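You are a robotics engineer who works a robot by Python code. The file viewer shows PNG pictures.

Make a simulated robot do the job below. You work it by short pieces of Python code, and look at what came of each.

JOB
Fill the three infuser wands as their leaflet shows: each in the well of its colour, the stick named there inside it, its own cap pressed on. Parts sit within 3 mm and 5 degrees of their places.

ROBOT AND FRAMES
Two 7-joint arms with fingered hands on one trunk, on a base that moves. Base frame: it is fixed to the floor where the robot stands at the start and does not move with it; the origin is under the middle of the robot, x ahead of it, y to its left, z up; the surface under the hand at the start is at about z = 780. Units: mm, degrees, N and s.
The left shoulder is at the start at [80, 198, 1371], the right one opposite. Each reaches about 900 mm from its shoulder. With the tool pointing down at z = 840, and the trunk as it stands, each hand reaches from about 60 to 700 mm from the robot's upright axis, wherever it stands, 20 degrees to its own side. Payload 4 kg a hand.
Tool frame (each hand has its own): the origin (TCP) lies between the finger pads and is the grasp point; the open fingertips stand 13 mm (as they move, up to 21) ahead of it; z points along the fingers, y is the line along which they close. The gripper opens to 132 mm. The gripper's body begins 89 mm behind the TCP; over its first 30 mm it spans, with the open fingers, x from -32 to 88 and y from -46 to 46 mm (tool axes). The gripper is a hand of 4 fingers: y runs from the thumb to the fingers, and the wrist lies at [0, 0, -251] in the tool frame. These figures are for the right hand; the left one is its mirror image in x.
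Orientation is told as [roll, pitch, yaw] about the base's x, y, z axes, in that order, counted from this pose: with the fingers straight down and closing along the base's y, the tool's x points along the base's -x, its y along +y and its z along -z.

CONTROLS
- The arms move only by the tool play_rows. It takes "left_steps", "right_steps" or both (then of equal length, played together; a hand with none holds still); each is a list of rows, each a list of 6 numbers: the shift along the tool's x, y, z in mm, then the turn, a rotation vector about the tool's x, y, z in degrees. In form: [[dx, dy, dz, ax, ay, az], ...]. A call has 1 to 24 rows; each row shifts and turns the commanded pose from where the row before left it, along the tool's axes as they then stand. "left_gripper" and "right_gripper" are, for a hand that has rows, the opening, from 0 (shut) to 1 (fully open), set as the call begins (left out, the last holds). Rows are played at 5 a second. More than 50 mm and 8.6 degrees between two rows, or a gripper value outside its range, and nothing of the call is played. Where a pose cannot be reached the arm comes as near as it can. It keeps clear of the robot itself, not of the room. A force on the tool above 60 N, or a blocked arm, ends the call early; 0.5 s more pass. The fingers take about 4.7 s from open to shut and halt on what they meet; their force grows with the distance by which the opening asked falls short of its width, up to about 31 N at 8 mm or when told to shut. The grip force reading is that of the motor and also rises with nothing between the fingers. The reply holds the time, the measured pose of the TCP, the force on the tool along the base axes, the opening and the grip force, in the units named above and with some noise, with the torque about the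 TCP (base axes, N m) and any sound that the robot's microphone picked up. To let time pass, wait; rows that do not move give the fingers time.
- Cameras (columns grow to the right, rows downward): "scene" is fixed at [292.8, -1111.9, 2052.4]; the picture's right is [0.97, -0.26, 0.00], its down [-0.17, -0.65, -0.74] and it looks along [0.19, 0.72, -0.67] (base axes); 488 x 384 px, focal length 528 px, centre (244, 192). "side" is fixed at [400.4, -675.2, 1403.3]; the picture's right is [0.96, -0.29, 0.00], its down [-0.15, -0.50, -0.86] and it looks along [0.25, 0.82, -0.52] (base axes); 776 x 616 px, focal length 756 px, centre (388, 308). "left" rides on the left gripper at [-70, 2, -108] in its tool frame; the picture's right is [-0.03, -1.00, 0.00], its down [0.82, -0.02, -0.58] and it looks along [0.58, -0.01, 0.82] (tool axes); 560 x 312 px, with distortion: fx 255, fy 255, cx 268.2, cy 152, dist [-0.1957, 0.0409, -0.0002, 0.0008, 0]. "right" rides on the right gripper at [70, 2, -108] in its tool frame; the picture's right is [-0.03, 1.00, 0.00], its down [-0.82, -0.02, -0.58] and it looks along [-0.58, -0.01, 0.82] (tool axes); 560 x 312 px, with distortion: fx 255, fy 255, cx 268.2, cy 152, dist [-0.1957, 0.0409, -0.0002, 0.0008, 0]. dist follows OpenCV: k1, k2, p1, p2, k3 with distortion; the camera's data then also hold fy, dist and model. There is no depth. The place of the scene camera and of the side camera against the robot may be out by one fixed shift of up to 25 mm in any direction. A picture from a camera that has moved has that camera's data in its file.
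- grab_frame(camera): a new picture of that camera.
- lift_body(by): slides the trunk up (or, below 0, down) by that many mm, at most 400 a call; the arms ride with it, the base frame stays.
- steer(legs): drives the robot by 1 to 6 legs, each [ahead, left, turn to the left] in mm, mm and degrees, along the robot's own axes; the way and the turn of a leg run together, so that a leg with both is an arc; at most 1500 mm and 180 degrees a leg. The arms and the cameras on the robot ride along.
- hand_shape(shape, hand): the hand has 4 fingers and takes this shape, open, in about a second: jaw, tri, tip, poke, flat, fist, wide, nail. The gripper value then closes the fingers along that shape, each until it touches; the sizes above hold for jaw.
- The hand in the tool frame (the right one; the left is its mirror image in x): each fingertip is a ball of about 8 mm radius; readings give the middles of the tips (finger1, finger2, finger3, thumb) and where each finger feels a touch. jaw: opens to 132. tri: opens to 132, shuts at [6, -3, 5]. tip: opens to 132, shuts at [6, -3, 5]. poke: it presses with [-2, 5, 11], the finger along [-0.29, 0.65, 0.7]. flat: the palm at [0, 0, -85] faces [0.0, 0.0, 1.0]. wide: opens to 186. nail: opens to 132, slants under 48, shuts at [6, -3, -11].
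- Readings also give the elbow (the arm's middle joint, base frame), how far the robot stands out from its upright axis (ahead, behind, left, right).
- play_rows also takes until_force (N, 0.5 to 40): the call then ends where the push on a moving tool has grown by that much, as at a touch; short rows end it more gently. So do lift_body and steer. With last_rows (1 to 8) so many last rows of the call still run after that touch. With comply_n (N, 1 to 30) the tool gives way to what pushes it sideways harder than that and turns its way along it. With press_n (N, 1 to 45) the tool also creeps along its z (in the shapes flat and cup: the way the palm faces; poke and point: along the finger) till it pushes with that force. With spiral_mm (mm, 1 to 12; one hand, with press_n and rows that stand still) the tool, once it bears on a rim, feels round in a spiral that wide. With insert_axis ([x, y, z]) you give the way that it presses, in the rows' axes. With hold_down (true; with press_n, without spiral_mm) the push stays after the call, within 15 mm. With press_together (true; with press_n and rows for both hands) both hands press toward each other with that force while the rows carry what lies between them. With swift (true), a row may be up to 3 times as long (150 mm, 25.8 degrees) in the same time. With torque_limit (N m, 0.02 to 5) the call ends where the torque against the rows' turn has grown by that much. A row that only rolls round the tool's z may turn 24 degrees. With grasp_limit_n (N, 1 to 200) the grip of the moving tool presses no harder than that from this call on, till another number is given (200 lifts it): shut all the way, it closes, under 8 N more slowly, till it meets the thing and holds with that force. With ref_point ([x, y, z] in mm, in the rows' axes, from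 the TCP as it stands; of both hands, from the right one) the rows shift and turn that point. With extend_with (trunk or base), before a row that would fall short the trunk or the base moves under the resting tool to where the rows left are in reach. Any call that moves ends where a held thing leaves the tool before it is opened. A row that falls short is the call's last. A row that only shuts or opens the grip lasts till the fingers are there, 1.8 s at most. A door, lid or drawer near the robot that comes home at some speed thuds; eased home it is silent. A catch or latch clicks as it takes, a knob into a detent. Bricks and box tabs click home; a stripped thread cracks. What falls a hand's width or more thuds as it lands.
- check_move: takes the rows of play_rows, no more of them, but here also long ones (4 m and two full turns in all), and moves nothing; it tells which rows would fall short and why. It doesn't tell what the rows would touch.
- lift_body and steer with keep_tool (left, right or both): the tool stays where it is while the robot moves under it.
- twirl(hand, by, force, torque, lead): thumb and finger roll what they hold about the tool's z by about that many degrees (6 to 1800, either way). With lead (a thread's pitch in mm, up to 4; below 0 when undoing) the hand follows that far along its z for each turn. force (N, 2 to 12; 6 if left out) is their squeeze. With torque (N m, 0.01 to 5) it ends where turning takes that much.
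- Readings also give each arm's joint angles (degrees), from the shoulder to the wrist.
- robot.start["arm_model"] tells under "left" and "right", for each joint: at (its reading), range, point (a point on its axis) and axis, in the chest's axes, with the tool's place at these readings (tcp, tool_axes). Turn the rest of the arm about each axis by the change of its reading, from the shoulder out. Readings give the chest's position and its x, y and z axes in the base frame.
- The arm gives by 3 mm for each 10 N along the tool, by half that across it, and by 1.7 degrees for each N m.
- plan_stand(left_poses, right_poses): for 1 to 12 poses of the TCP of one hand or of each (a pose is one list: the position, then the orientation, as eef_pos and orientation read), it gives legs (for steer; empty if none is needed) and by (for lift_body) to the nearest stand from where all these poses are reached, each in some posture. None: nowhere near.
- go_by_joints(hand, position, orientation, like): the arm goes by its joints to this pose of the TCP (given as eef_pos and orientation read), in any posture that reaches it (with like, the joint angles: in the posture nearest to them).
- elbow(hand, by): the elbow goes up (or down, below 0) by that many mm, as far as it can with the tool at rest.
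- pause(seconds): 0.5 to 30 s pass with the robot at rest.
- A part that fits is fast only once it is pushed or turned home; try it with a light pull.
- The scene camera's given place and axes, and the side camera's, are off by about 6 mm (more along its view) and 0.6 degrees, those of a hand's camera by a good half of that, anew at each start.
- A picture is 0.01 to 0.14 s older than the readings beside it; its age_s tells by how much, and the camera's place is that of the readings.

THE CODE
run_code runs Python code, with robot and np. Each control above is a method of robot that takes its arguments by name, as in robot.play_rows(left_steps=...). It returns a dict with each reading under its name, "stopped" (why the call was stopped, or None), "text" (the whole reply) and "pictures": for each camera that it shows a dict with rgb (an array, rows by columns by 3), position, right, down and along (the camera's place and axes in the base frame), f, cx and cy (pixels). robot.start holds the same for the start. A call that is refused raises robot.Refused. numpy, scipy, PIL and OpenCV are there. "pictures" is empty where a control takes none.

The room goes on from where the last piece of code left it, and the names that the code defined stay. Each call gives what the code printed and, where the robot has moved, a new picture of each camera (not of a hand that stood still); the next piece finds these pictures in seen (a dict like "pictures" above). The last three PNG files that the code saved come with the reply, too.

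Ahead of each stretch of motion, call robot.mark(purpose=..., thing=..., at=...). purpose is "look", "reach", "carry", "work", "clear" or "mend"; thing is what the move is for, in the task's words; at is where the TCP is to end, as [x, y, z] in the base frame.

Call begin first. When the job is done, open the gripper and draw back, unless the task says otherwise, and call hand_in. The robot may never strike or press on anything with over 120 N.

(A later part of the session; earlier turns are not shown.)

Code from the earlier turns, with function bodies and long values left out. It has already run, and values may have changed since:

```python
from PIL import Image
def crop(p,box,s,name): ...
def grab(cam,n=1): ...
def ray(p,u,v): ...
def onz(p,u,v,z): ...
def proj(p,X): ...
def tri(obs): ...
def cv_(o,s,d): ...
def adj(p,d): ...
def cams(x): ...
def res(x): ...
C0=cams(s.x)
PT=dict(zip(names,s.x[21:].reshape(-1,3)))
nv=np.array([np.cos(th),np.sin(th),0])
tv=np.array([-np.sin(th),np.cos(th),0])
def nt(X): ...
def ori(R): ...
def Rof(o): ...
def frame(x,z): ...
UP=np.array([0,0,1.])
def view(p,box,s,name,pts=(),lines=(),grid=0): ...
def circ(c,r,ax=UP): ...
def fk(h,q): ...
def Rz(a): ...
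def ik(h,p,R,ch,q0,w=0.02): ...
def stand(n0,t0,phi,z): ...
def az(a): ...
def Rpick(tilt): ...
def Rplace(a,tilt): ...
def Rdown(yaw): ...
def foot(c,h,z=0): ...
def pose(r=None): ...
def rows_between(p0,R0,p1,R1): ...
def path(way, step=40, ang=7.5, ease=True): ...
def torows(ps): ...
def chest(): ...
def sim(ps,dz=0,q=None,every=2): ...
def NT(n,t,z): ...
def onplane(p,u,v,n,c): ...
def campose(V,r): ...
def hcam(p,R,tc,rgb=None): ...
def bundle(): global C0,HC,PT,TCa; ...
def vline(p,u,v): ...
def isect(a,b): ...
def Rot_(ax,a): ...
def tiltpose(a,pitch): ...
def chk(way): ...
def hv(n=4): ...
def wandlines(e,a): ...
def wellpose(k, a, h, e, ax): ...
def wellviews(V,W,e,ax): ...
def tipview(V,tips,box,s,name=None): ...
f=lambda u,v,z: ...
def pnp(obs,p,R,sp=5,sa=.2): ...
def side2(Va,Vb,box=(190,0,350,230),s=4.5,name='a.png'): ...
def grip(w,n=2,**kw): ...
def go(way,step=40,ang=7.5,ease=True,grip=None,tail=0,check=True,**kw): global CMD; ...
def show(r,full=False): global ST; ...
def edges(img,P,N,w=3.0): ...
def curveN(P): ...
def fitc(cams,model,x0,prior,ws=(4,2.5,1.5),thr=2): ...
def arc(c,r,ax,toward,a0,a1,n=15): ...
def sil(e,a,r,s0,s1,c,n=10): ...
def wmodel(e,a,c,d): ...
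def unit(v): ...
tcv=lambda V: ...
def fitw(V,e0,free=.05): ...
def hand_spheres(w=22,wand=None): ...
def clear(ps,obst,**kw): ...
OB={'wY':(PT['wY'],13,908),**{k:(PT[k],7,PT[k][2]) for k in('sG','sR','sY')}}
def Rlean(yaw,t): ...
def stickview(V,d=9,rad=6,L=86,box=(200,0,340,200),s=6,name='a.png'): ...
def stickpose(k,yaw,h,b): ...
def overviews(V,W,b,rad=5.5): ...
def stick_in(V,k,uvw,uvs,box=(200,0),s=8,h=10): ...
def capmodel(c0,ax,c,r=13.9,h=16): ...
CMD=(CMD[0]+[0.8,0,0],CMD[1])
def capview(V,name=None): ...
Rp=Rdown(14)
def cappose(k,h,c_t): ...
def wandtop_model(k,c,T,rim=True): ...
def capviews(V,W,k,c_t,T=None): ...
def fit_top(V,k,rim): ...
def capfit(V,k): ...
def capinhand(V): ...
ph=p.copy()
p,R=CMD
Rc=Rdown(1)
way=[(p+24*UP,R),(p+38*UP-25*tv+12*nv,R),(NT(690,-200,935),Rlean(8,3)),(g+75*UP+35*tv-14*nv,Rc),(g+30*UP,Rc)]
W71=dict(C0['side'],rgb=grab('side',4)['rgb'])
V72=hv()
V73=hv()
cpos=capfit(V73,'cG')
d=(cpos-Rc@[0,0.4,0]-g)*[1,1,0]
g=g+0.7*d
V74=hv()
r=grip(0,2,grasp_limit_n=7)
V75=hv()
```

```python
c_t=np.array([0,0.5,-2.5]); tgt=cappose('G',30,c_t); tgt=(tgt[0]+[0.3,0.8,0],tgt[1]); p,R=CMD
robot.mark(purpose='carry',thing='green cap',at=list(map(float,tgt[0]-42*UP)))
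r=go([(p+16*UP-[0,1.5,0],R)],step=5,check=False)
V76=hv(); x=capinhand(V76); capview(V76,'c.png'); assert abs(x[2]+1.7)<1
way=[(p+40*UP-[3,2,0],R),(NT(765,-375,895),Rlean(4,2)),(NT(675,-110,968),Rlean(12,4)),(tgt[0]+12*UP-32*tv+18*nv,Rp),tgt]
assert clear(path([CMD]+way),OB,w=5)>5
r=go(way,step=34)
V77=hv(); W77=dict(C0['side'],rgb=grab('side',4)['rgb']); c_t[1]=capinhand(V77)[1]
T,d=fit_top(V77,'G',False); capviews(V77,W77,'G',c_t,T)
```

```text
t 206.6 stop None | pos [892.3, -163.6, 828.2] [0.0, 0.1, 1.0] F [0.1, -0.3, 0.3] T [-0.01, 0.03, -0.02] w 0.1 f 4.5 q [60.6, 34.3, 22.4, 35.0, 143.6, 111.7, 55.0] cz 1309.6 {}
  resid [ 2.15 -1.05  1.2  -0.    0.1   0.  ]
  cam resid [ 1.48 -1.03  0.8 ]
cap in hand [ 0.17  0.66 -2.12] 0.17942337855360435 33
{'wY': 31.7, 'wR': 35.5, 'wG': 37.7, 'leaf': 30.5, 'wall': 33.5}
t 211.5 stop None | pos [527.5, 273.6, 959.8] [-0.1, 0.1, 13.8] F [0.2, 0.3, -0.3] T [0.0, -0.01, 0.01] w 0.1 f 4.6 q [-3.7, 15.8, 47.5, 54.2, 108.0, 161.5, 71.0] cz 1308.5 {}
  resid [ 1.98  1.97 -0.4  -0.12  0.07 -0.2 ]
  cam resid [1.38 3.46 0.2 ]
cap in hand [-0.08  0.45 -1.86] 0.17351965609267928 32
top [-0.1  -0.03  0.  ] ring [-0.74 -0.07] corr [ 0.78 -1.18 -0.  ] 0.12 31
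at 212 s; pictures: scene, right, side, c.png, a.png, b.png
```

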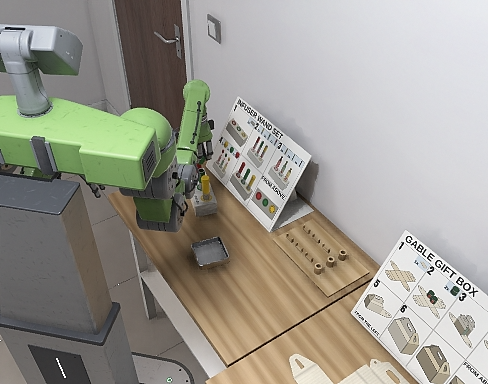

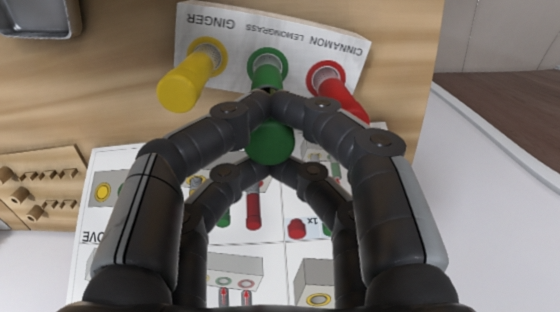

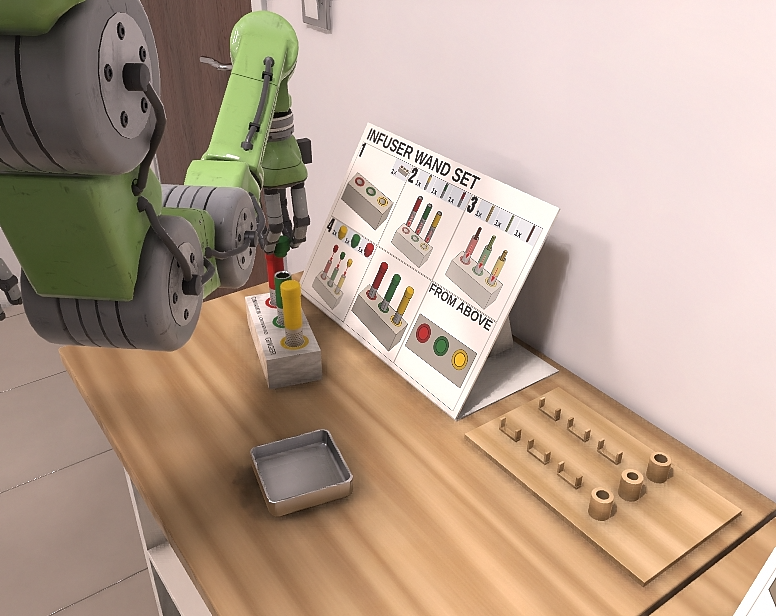

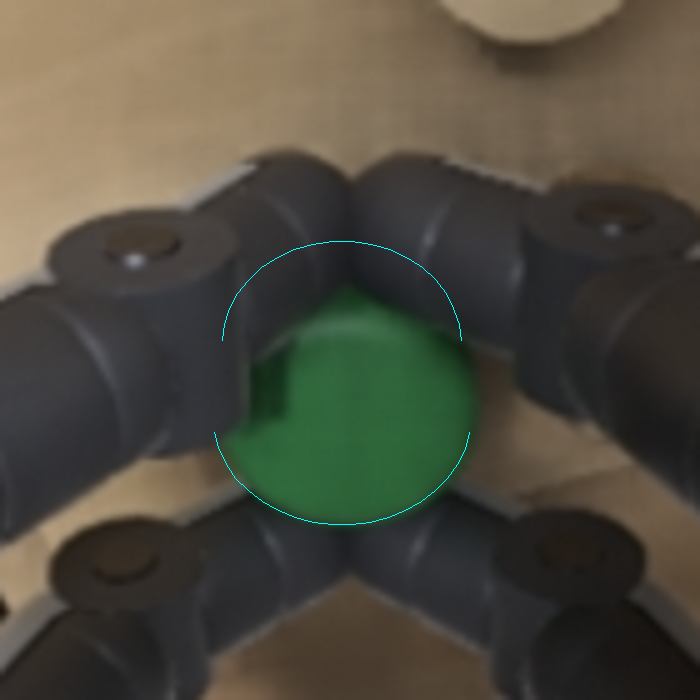

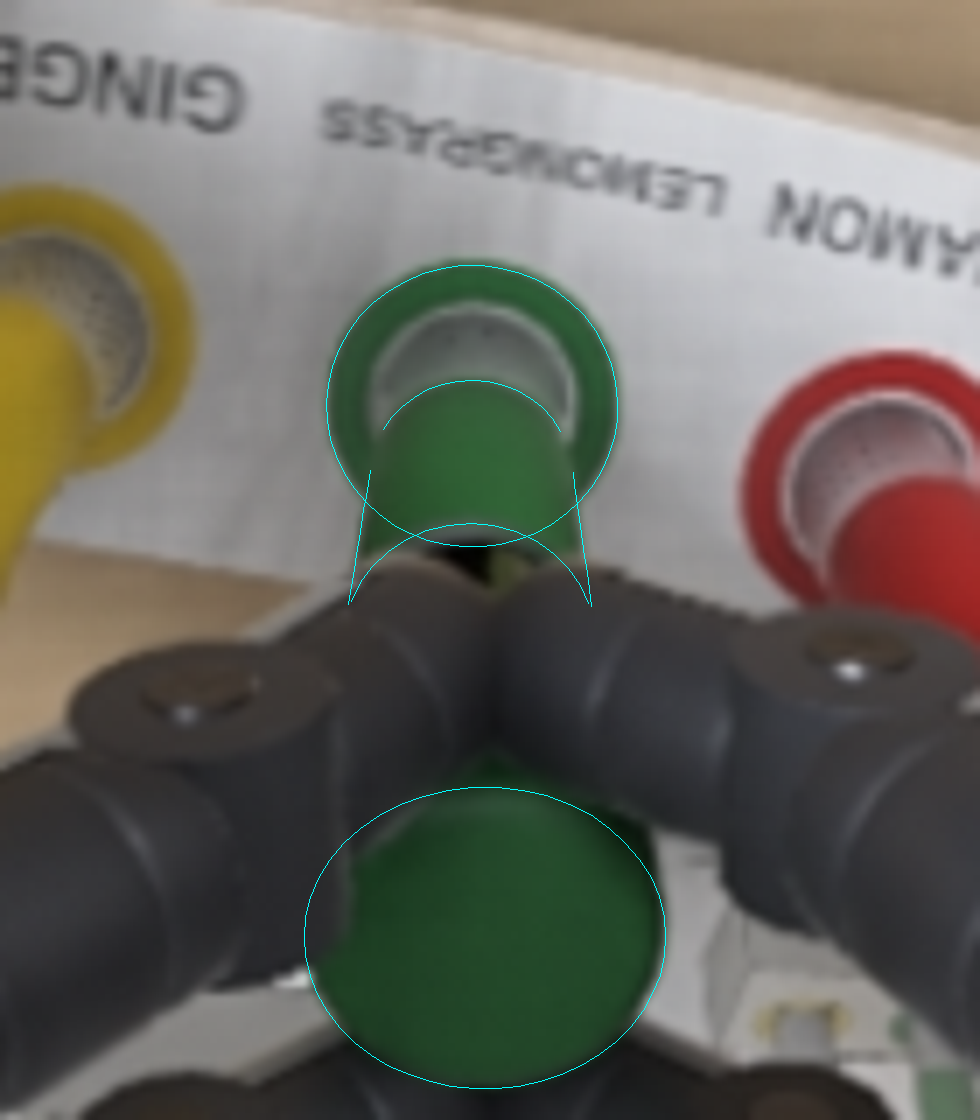

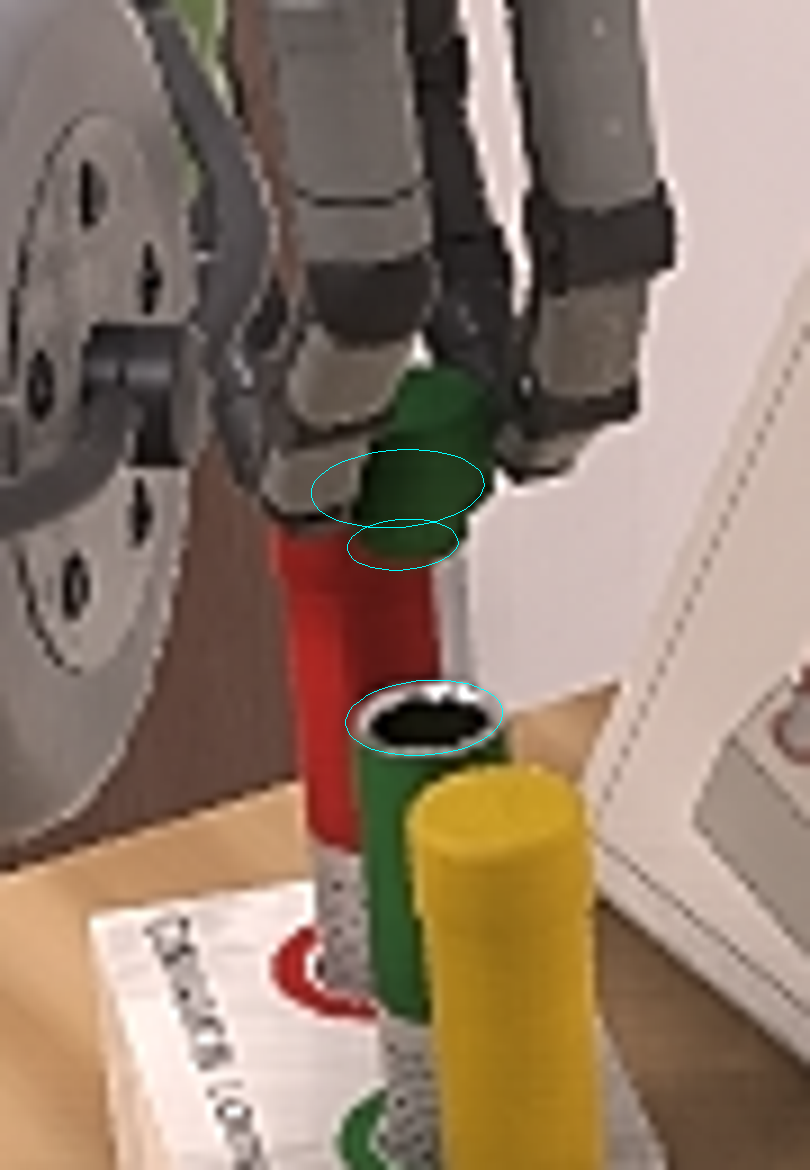

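```python
p,R=CMD; d=np.array([0.3,-0.9,0])
r=go([(p+d-12*UP,R),(p+d-26*UP,R)],step=8,check=False)
V78=hv(); W78=dict(C0['side'],rgb=grab('side',4)['rgb']); T,d=fit_top(V78,'G',False); crop(W78,(245,210,325,330),9,'c.png')
assert np.linalg.norm(d)<2
p,R=CMD; d=0.7*d
robot.mark(purpose='work',thing='green cap',at=list(map(float,p-16*UP)))
r=go([(p+d-3*UP,R),(p+d-16*UP,R)],step=1.3,until_force=10,check=False,ease=False,tail=3)
V79=hv(); W79=dict(C0['side'],rgb=grab('side',4)['rgb']); capinhand(V79); T,d=fit_top(V79,'G',False); capviews(V79,W79,'G',c_t,T)
```

```text
t 213.0 stop None | pos [527.1, 269.0, 934.4] [-0.1, 0.1, 13.8] F [0.3, 0.1, -0.5] T [0.03, -0.02, 0.01] w 0.1 f 5.0 q [-3.6, 14.1, 45.6, 54.7, 116.2, 152.4, 79.0] cz 1310.3 {}
  resid [ 1.28 -1.73  0.2  -0.12  0.07 -0.2 ]
  cam resid [ 1.98 -0.24 -0.2 ]
top [ 0.31 -0.36  0.  ] ring [-0.7   2.03] corr [ 0.89 -0.61 -0.  ] 0.42 22
t 216.3 stop None | pos [527.8, 270.1, 919.3] [0.0, -0.1, 13.8] F [-0.2, 0.9, 3.5] T [-0.04, 0.02, 0.01] w 0.1 f 6.2 q [-3.5, 14.6, 41.8, 56.9, 118.9, 149.1, 81.7] cz 1310.1 {'right_mean force': [-0.09, 0.17, 4.1], 'heard': 'snap'}
  resid [ 1.35 -0.21  1.1   0.02 -0.1  -0.2 ]
  cam resid [ 0.26 -0.51  0.4 ]
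cap in hand [-0.07  0.58 -2.93] 0.11825934284282363 32
top [-0.18  0.37  0.  ] ring [-1.17  1.22] corr [-0.22  0.54 -0.  ] 0.09 20
at 216 s; pictures: scene, right, side, c.png, a.png, b.png
```

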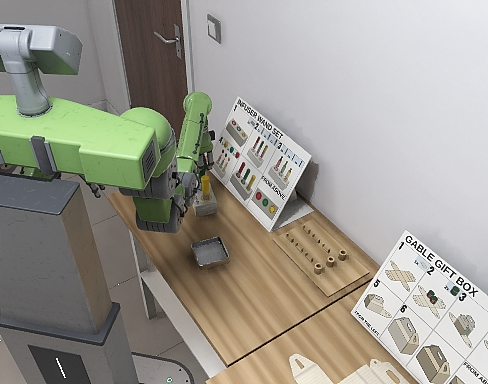

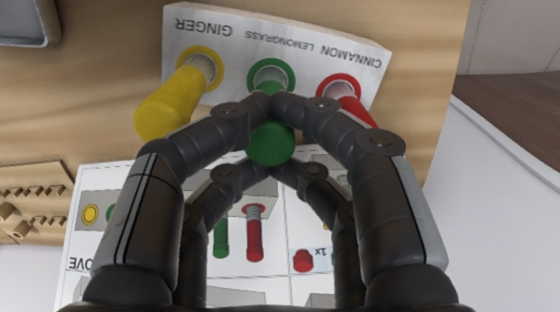

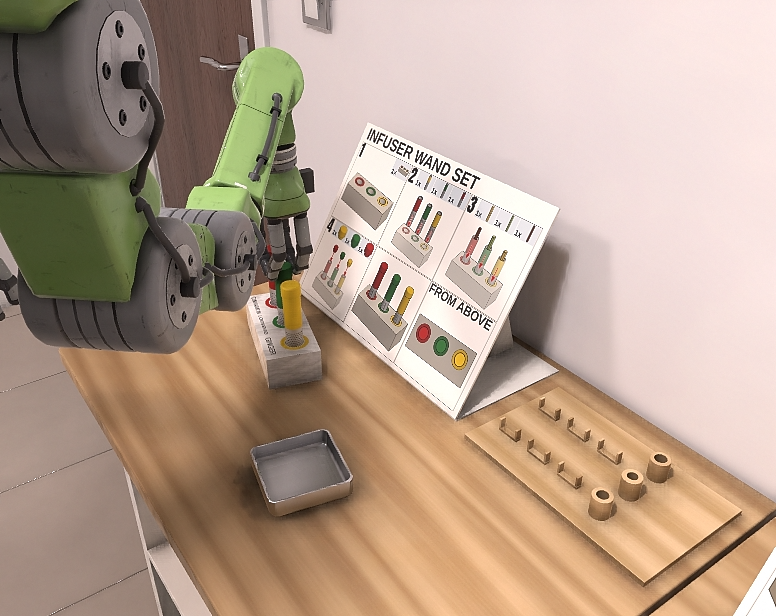

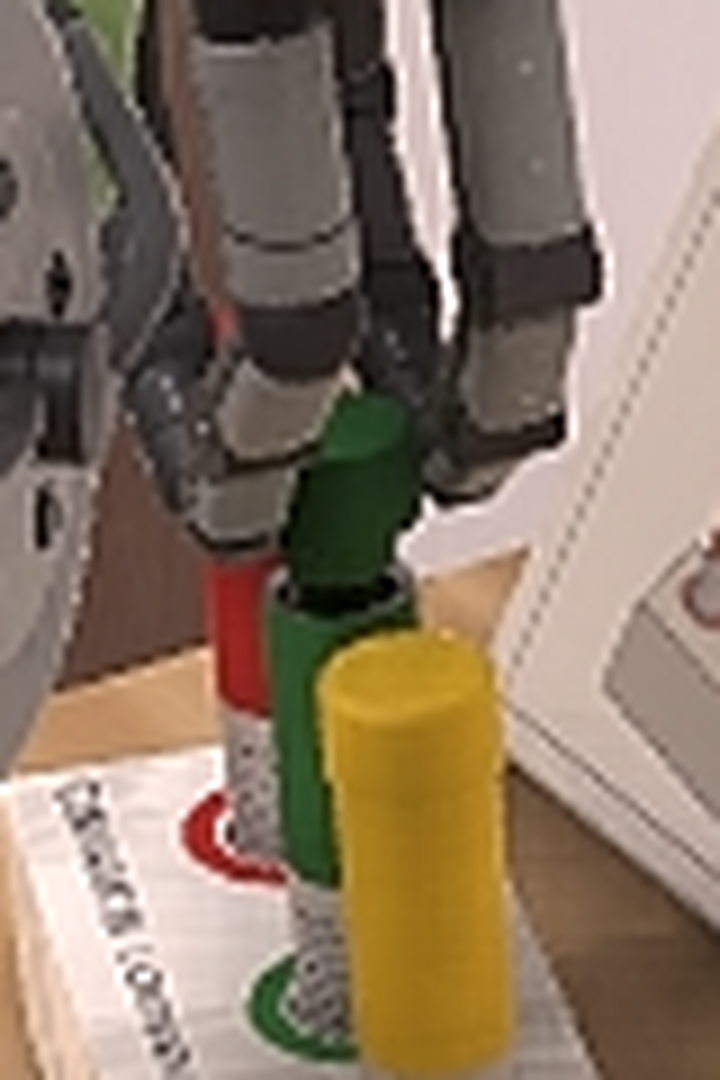

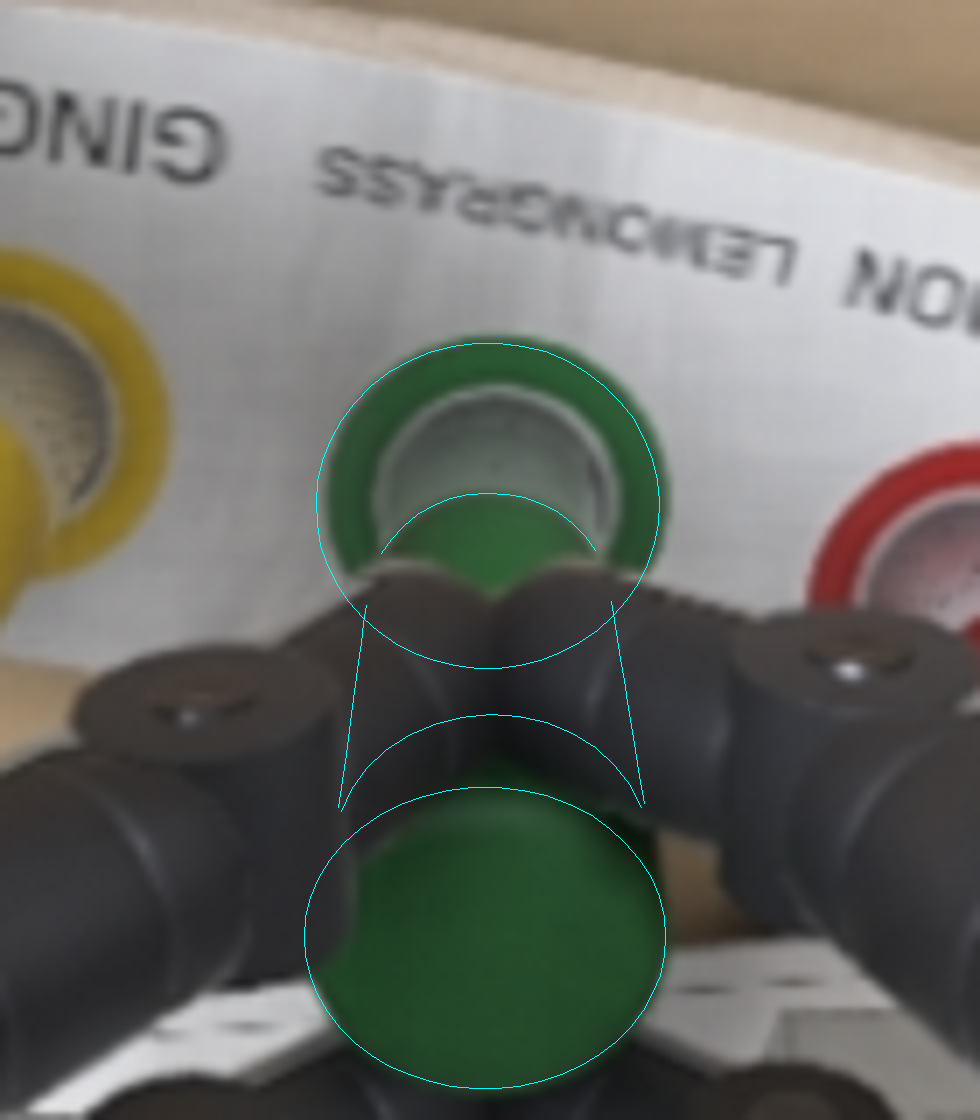

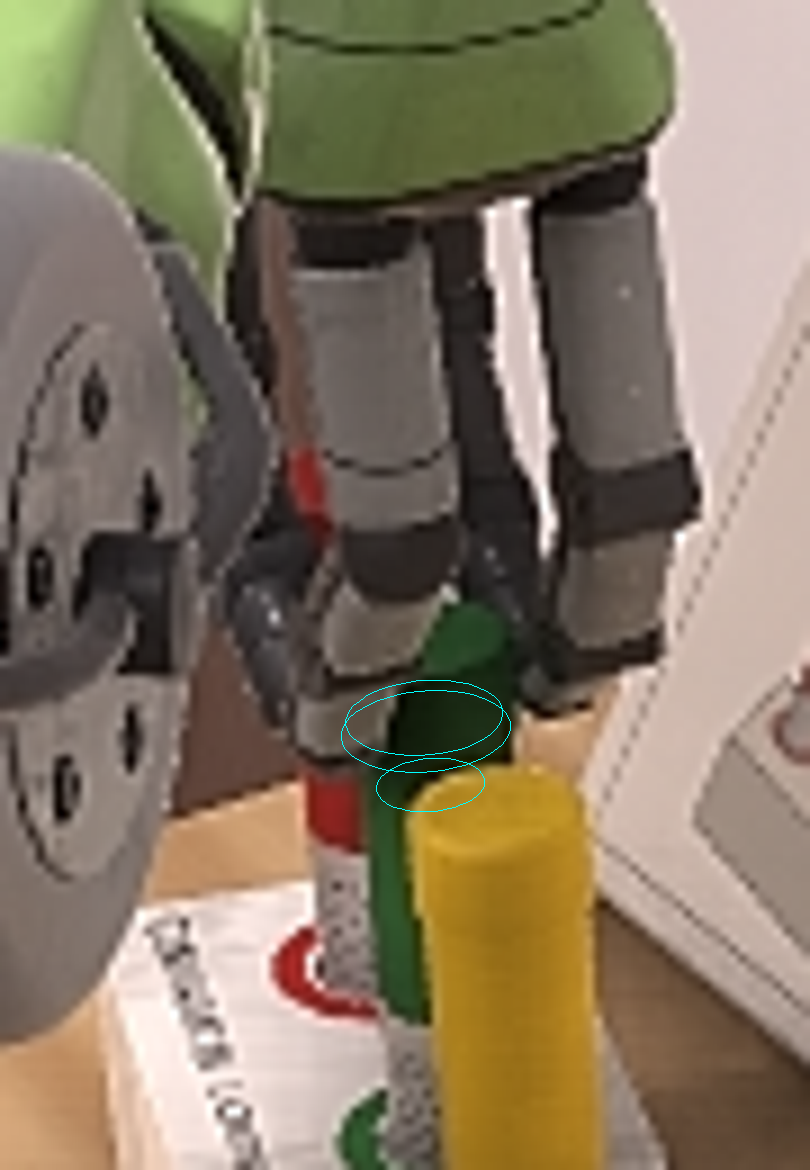

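```python
p,R=CMD; ph=p.copy(); print(p)
robot.mark(purpose='work',thing='green cap (light pull check)',at=[float(x) for x in p+6.5*UP])
r=go([(p+6.5*UP,R)],step=2.5,check=False,tail=2)
W80=dict(C0['side'],rgb=grab('side',4)['rgb'])
side2(W79,W80,(255,240,315,345),11,'a.png')
```

```text
[526.45 270.31 918.2 ]
t 217.6 stop None | pos [526.2, 269.4, 925.3] [-0.1, 0.0, 13.8] F [-0.4, 0.1, -0.6] T [-0.03, -0.01, 0.02] w 0.1 f 5.2 q [-3.5, 14.5, 43.0, 56.2, 117.9, 150.3, 80.6] cz 1309.8 {'right_mean force': [-0.04, 0.29, -0.36]}
  resid [-0.25 -0.91  0.6  -0.1  -0.02 -0.2 ]
at 218 s; pictures: scene, right, side, a.png
```

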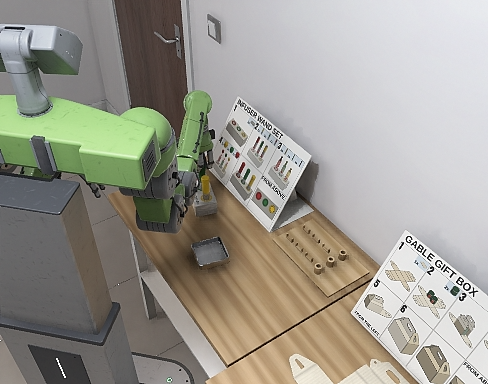

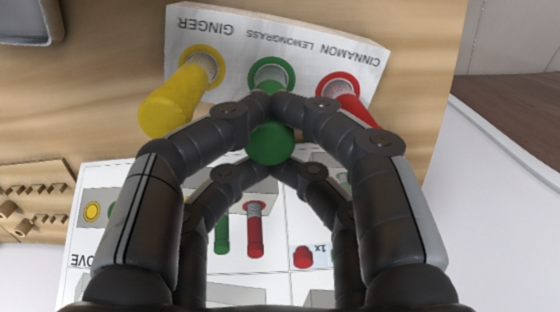

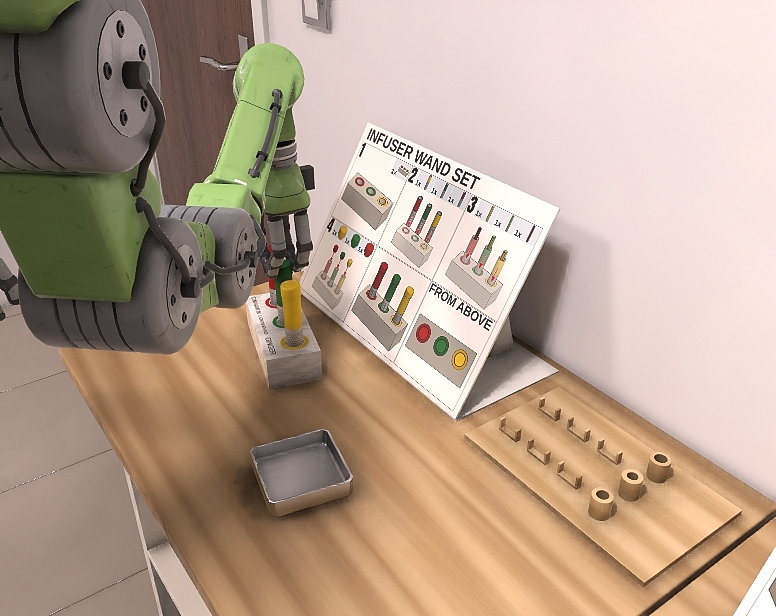

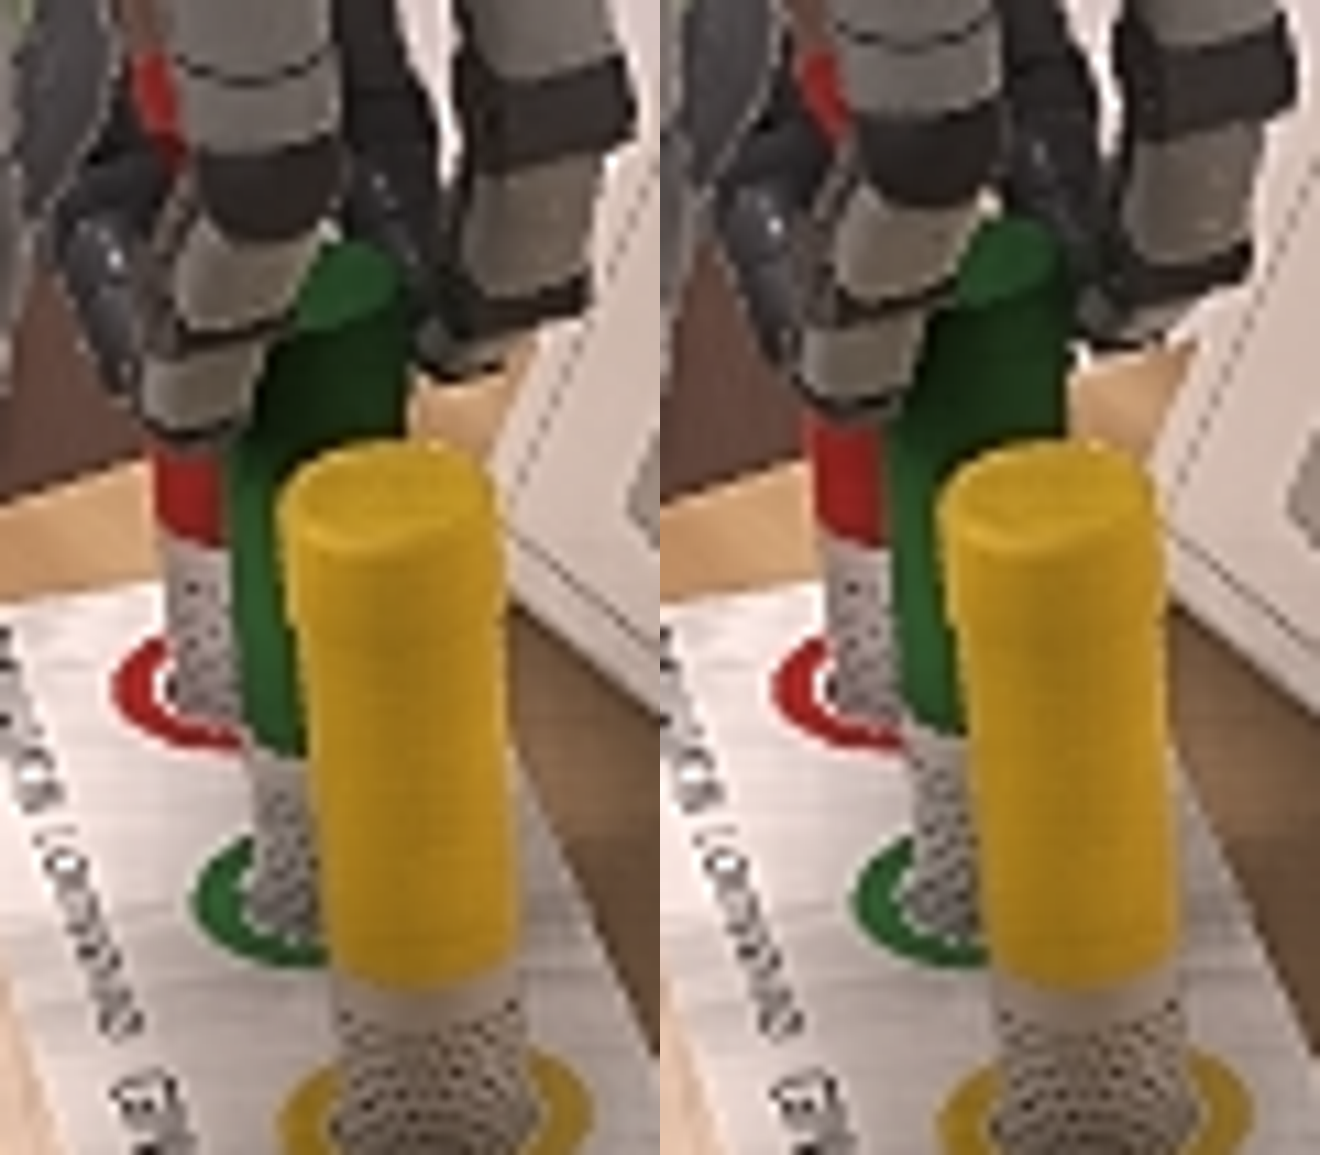

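```python
robot.mark(purpose='carry',thing='green wand back to the bottom of its well',at=[float(x) for x in ph+0.5*UP])
r=go([(ph+0.5*UP,R)],step=2.5,check=False)
import inspect
p,R=CMD
way=[(p+26*UP,R),(np.array([530,230,972.]),Rlean(18,3)),(np.array([540,120,990.]),Rlean(25,6))]
print(chk(way))
print(nv,tv, [ (w[0]@nv,w[0]@tv) for w in way])
print(OB if len(str(OB))<3000 else list(OB))
try:
    print(clear(path(way),OB,w=18)); print(clear(path(way),OB,w=60))
except Exception as e: print(e)
```

```text
t 218.9 stop None | pos [527.9, 269.9, 920.3] [0.0, -0.1, 13.8] F [0.2, -1.0, 2.7] T [-0.01, 0.0, 0.02] w 0.1 f 7.1 q [-3.5, 14.8, 41.7, 56.8, 118.8, 149.2, 81.6] cz 1309.8 {}
  resid [ 1.45 -0.41  1.6   0.02 -0.1  -0.2 ]
every row is in reach
None
[0.95 0.32 0.  ] [-0.32  0.95  0.  ] [(np.float64(585.4710681632207), np.float64(86.23024442226428)), (np.float64(575.8452177643367), np.float64(46.928511354439294)), (np.float64(549.8624838901374), np.float64(-60.42556421059241))]
{'wY': (array([527.57, 213.06, 829.79]), 13.3, 924), 'wR': (array([524.79, 328.87, 829.73]), 13.3, 923), 'wG': (array([526.3 , 270.92, 829.7 ]), 13, 908)}
{'wY': 18.7, 'wR': 27.3, 'wG': 26.4, 'leaf': 135.5, 'wall': 240.0}
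18.7
{'wY': 9.3, 'wR': 12.9, 'wG': 33.0, 'leaf': 134.1, 'wall': 240.0}
9.3
at 219 s; pictures: scene, right, side
```

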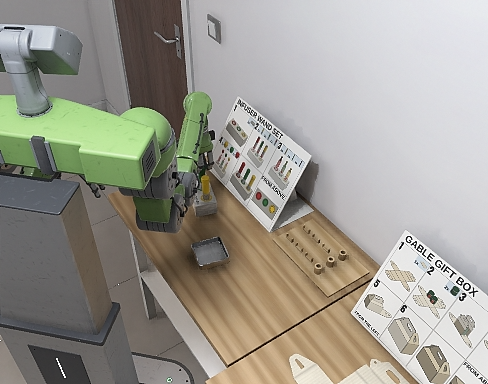

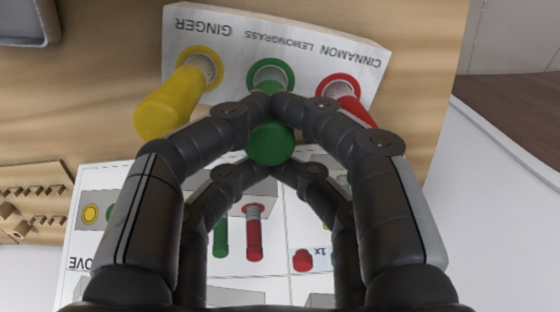

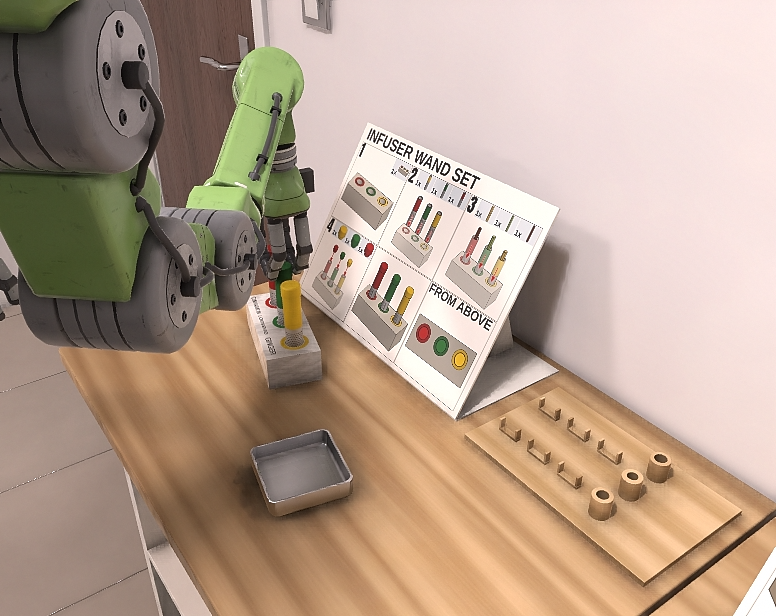

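```python
p,R=CMD
for lean in (4,8,12):
    way=[(p+28*UP,R),(np.array([530,278,1030.]),Rlean(14,lean))]
    print(lean, Rlean(14,lean)[:,2]); chk(way)
print([ (j['range']) for j in robot.start['arm_model']['right']['joints']] if 'joints' in robot.start['arm_model']['right'] else robot.start['arm_model']['right'].keys())
```

```text
4 [ 0.07  0.02 -1.  ]
every row is in reach
8 [ 0.14  0.03 -0.99]
every row is in reach
12 [ 0.2   0.05 -0.98]
every row is in reach
dict_keys(['at', 'range', 'point', 'axis', 'slides', 'tcp', 'tool_axes'])
at 219 s; pictures: scene, side
```

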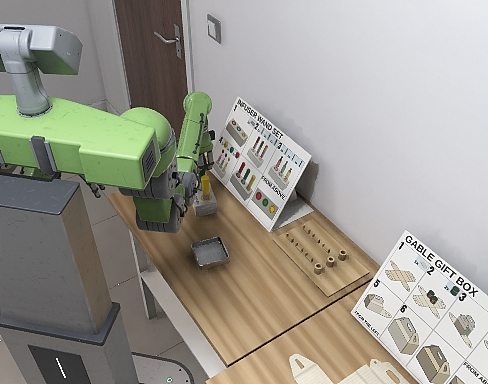

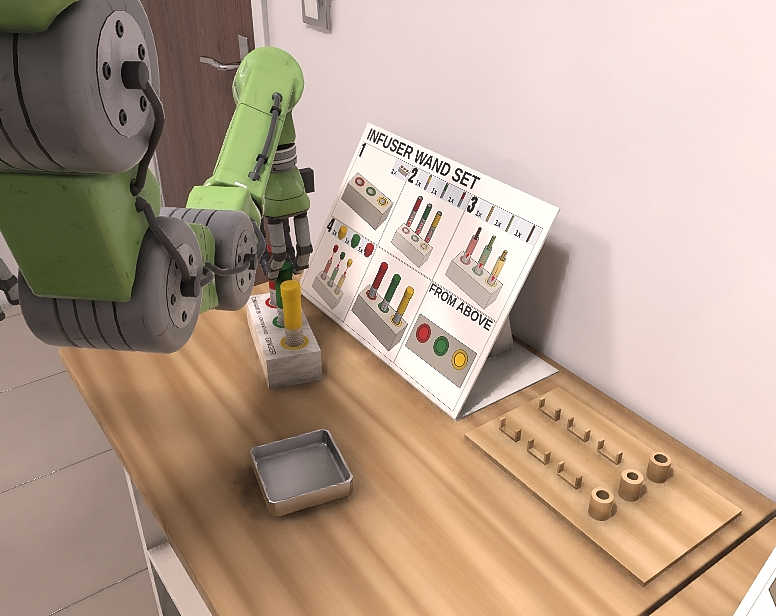

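```python
p,R=CMD
end=np.array([530,278,1030.])
robot.mark(purpose='clear',thing='green cap',at=[float(x) for x in end])
grip(18,1)
r=go([(p+28*UP,R)],step=12,check=False)
r=go([(end,Rlean(14,10))],step=25,grip=110)
W81=dict(C0['side'],rgb=grab('side',6)['rgb'])
crop(W81,(240,225,335,395),7,'a.png')
H81=hv()
crop(H81,(140,60,420,260),4,'b.png')
```

```text
t 220.2 stop None | pos [527.4, 270.2, 918.9] [-0.1, 0.0, 13.8] F [0.6, 0.1, -0.4] T [-0.02, -0.01, 0.01] w 18.6 f 0.0 q [-3.5, 14.7, 41.6, 56.9, 118.9, 149.1, 81.7] cz 1309.8 {'right_mean force': [-0.14, 0.04, 1.04]}
  tips [[18.5, 17.3, 5.1], [-17.8, 18.2, 4.7], [-18.0, -16.8, 4.9], [18.4, -17.1, 4.9]]
t 221.4 stop None | pos [528.9, 269.6, 946.8] [0.0, 0.0, 13.8] F [0.8, 0.0, 0.0] T [-0.02, 0.04, 0.03] w 18.5 f 0.0 q [-3.5, 14.0, 48.1, 53.3, 113.9, 155.0, 76.7] cz 1309.8 {}
  resid [ 2.45 -0.71  0.1   0.    0.   -0.2 ]
t 222.9 stop None | pos [530.9, 276.8, 1031.1] [-0.4, -9.9, 13.9] F [0.1, -0.1, 0.6] T [-0.02, -0.04, 0.03] w 108.0 f 0.1 q [-7.7, 11.2, 65.9, 45.8, 98.7, 161.4, 70.2] cz 1309.8 {}
  resid [ 0.9  -1.2   1.1  -0.41  0.   -0.17]
  cam resid [ 0.59 -0.37 -0.18]
at 223 s; pictures: scene, right, side, a.png, b.png
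```

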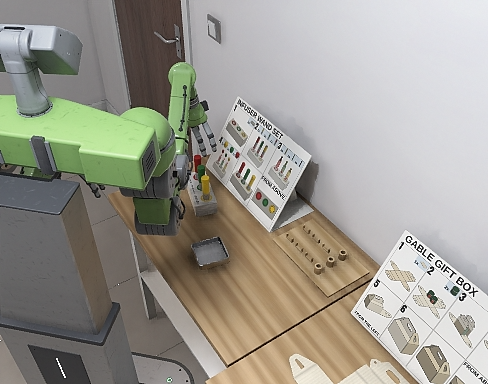

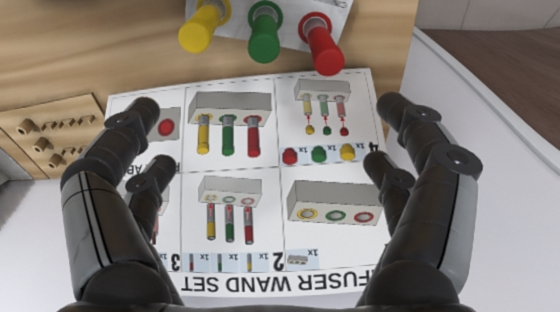

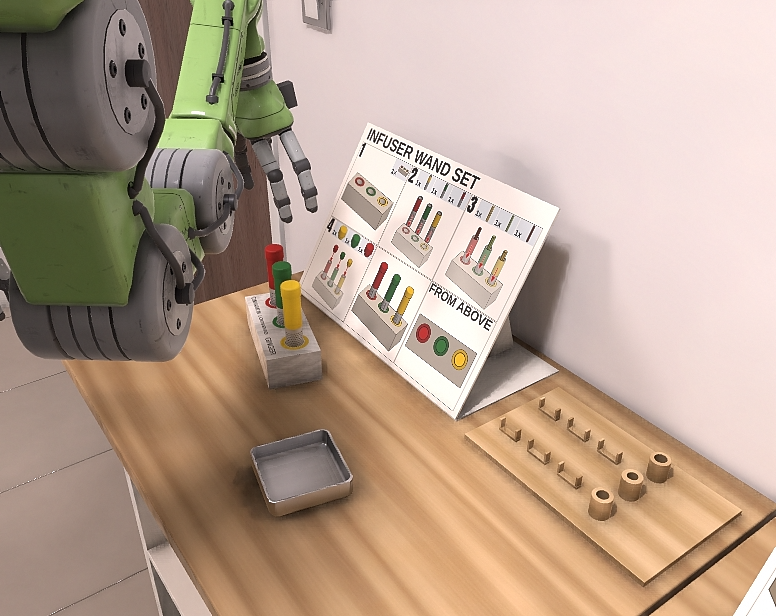

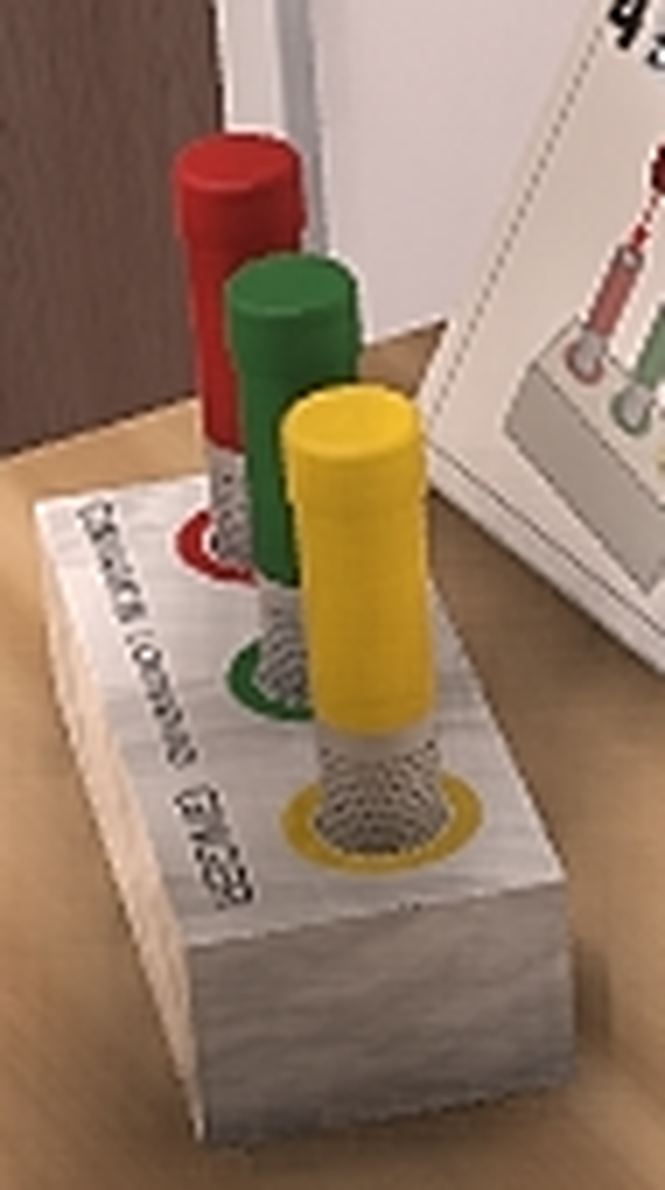

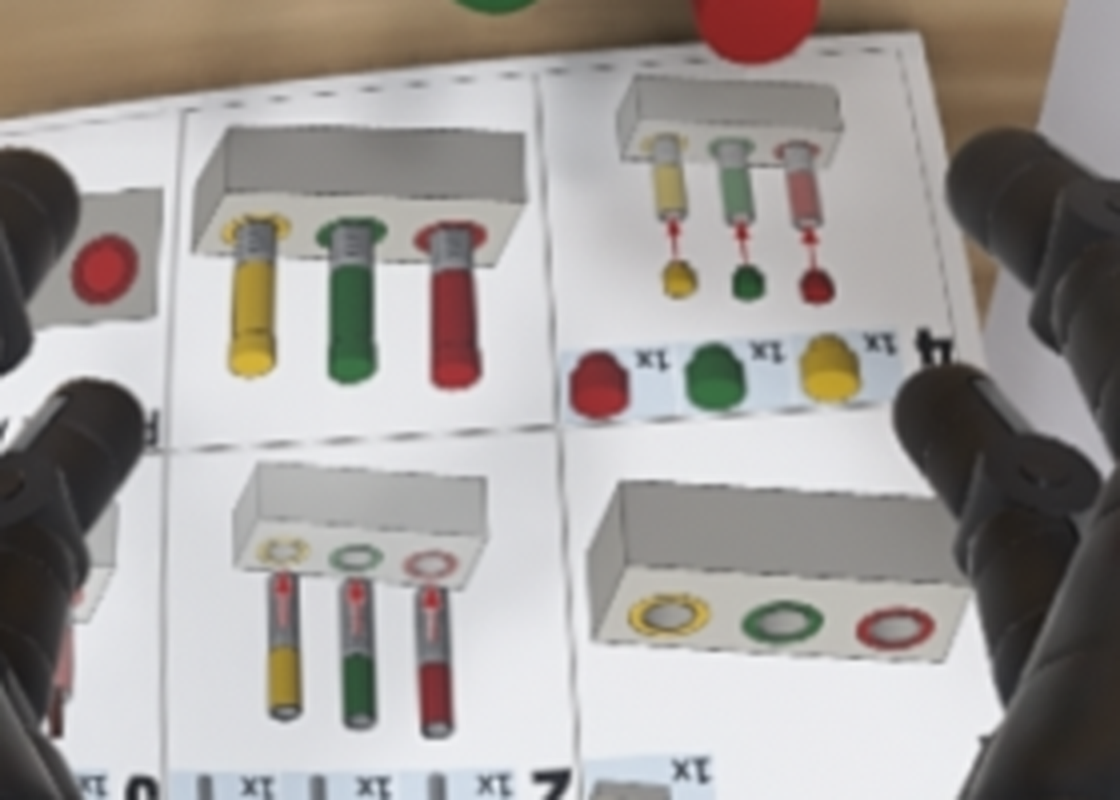

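```python
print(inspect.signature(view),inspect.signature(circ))
cs=[np.array([524.8,328.9,923.]),np.array([526.3,270.9,923.]),np.array([527.6,213.1,923.])]
L=[circ(c,13.2) for c in cs]+[circ(np.array([c[0],c[1],829.7]),20) for c in cs]
view(W81,(240,225,335,365),8,'a.png',lines=L)
view(H81,(165,0,365,90),6,'b.png',lines=L)
```

```text
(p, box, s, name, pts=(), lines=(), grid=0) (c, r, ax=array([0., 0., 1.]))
at 223 s; pictures: a.png, b.png
```

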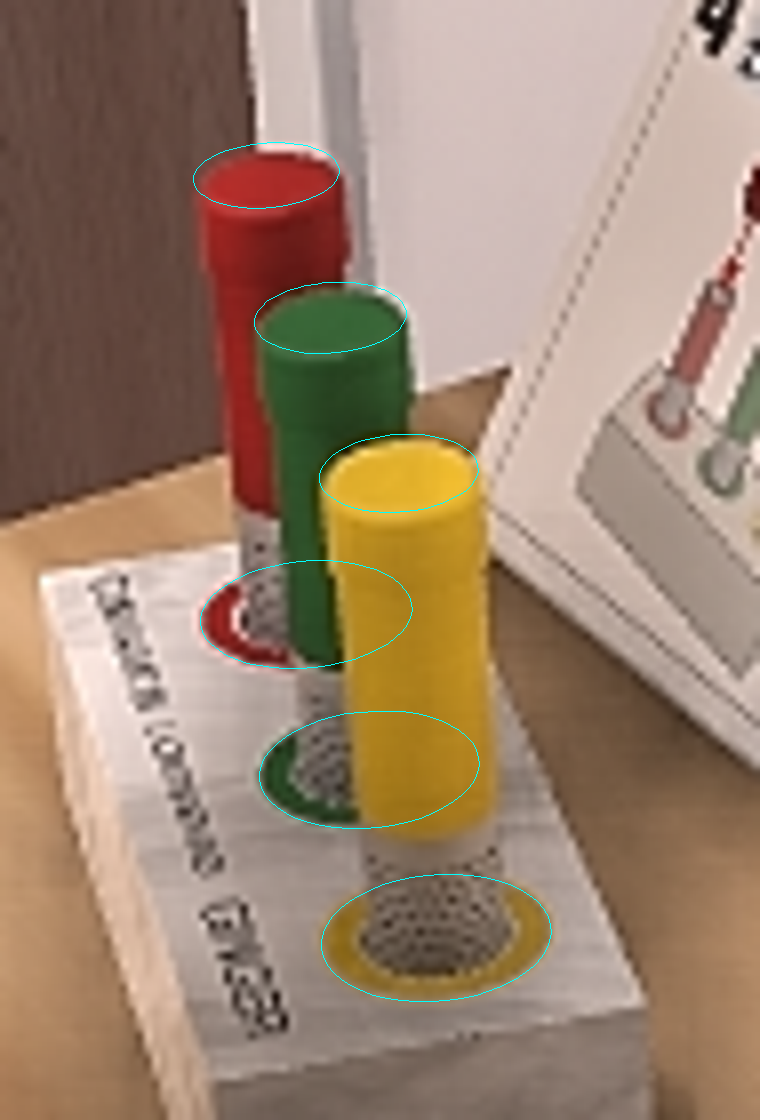

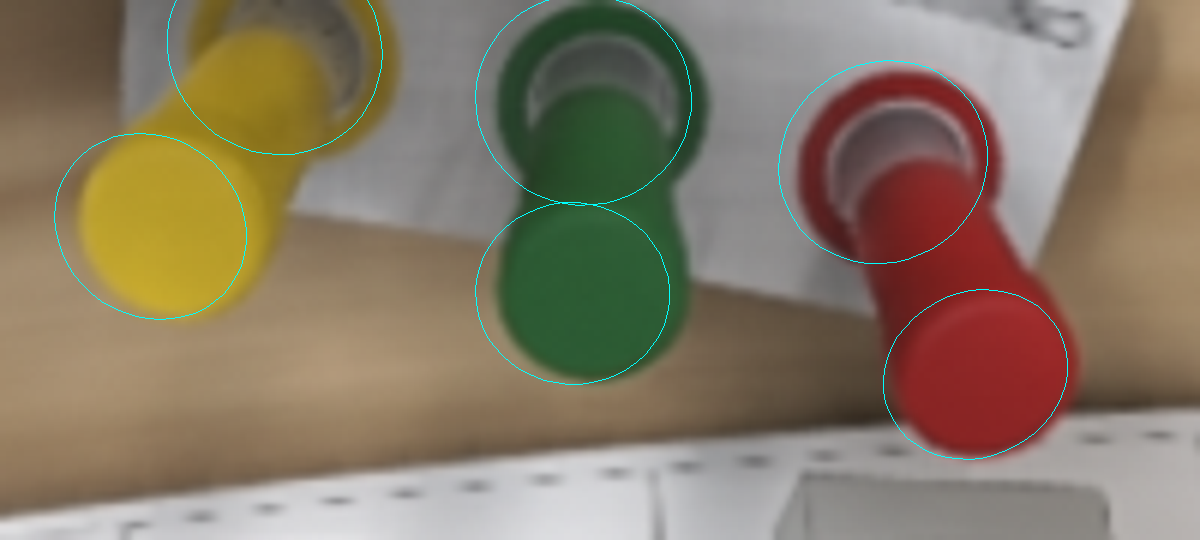

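Request:
hand_in()

```text
Handed in.
```

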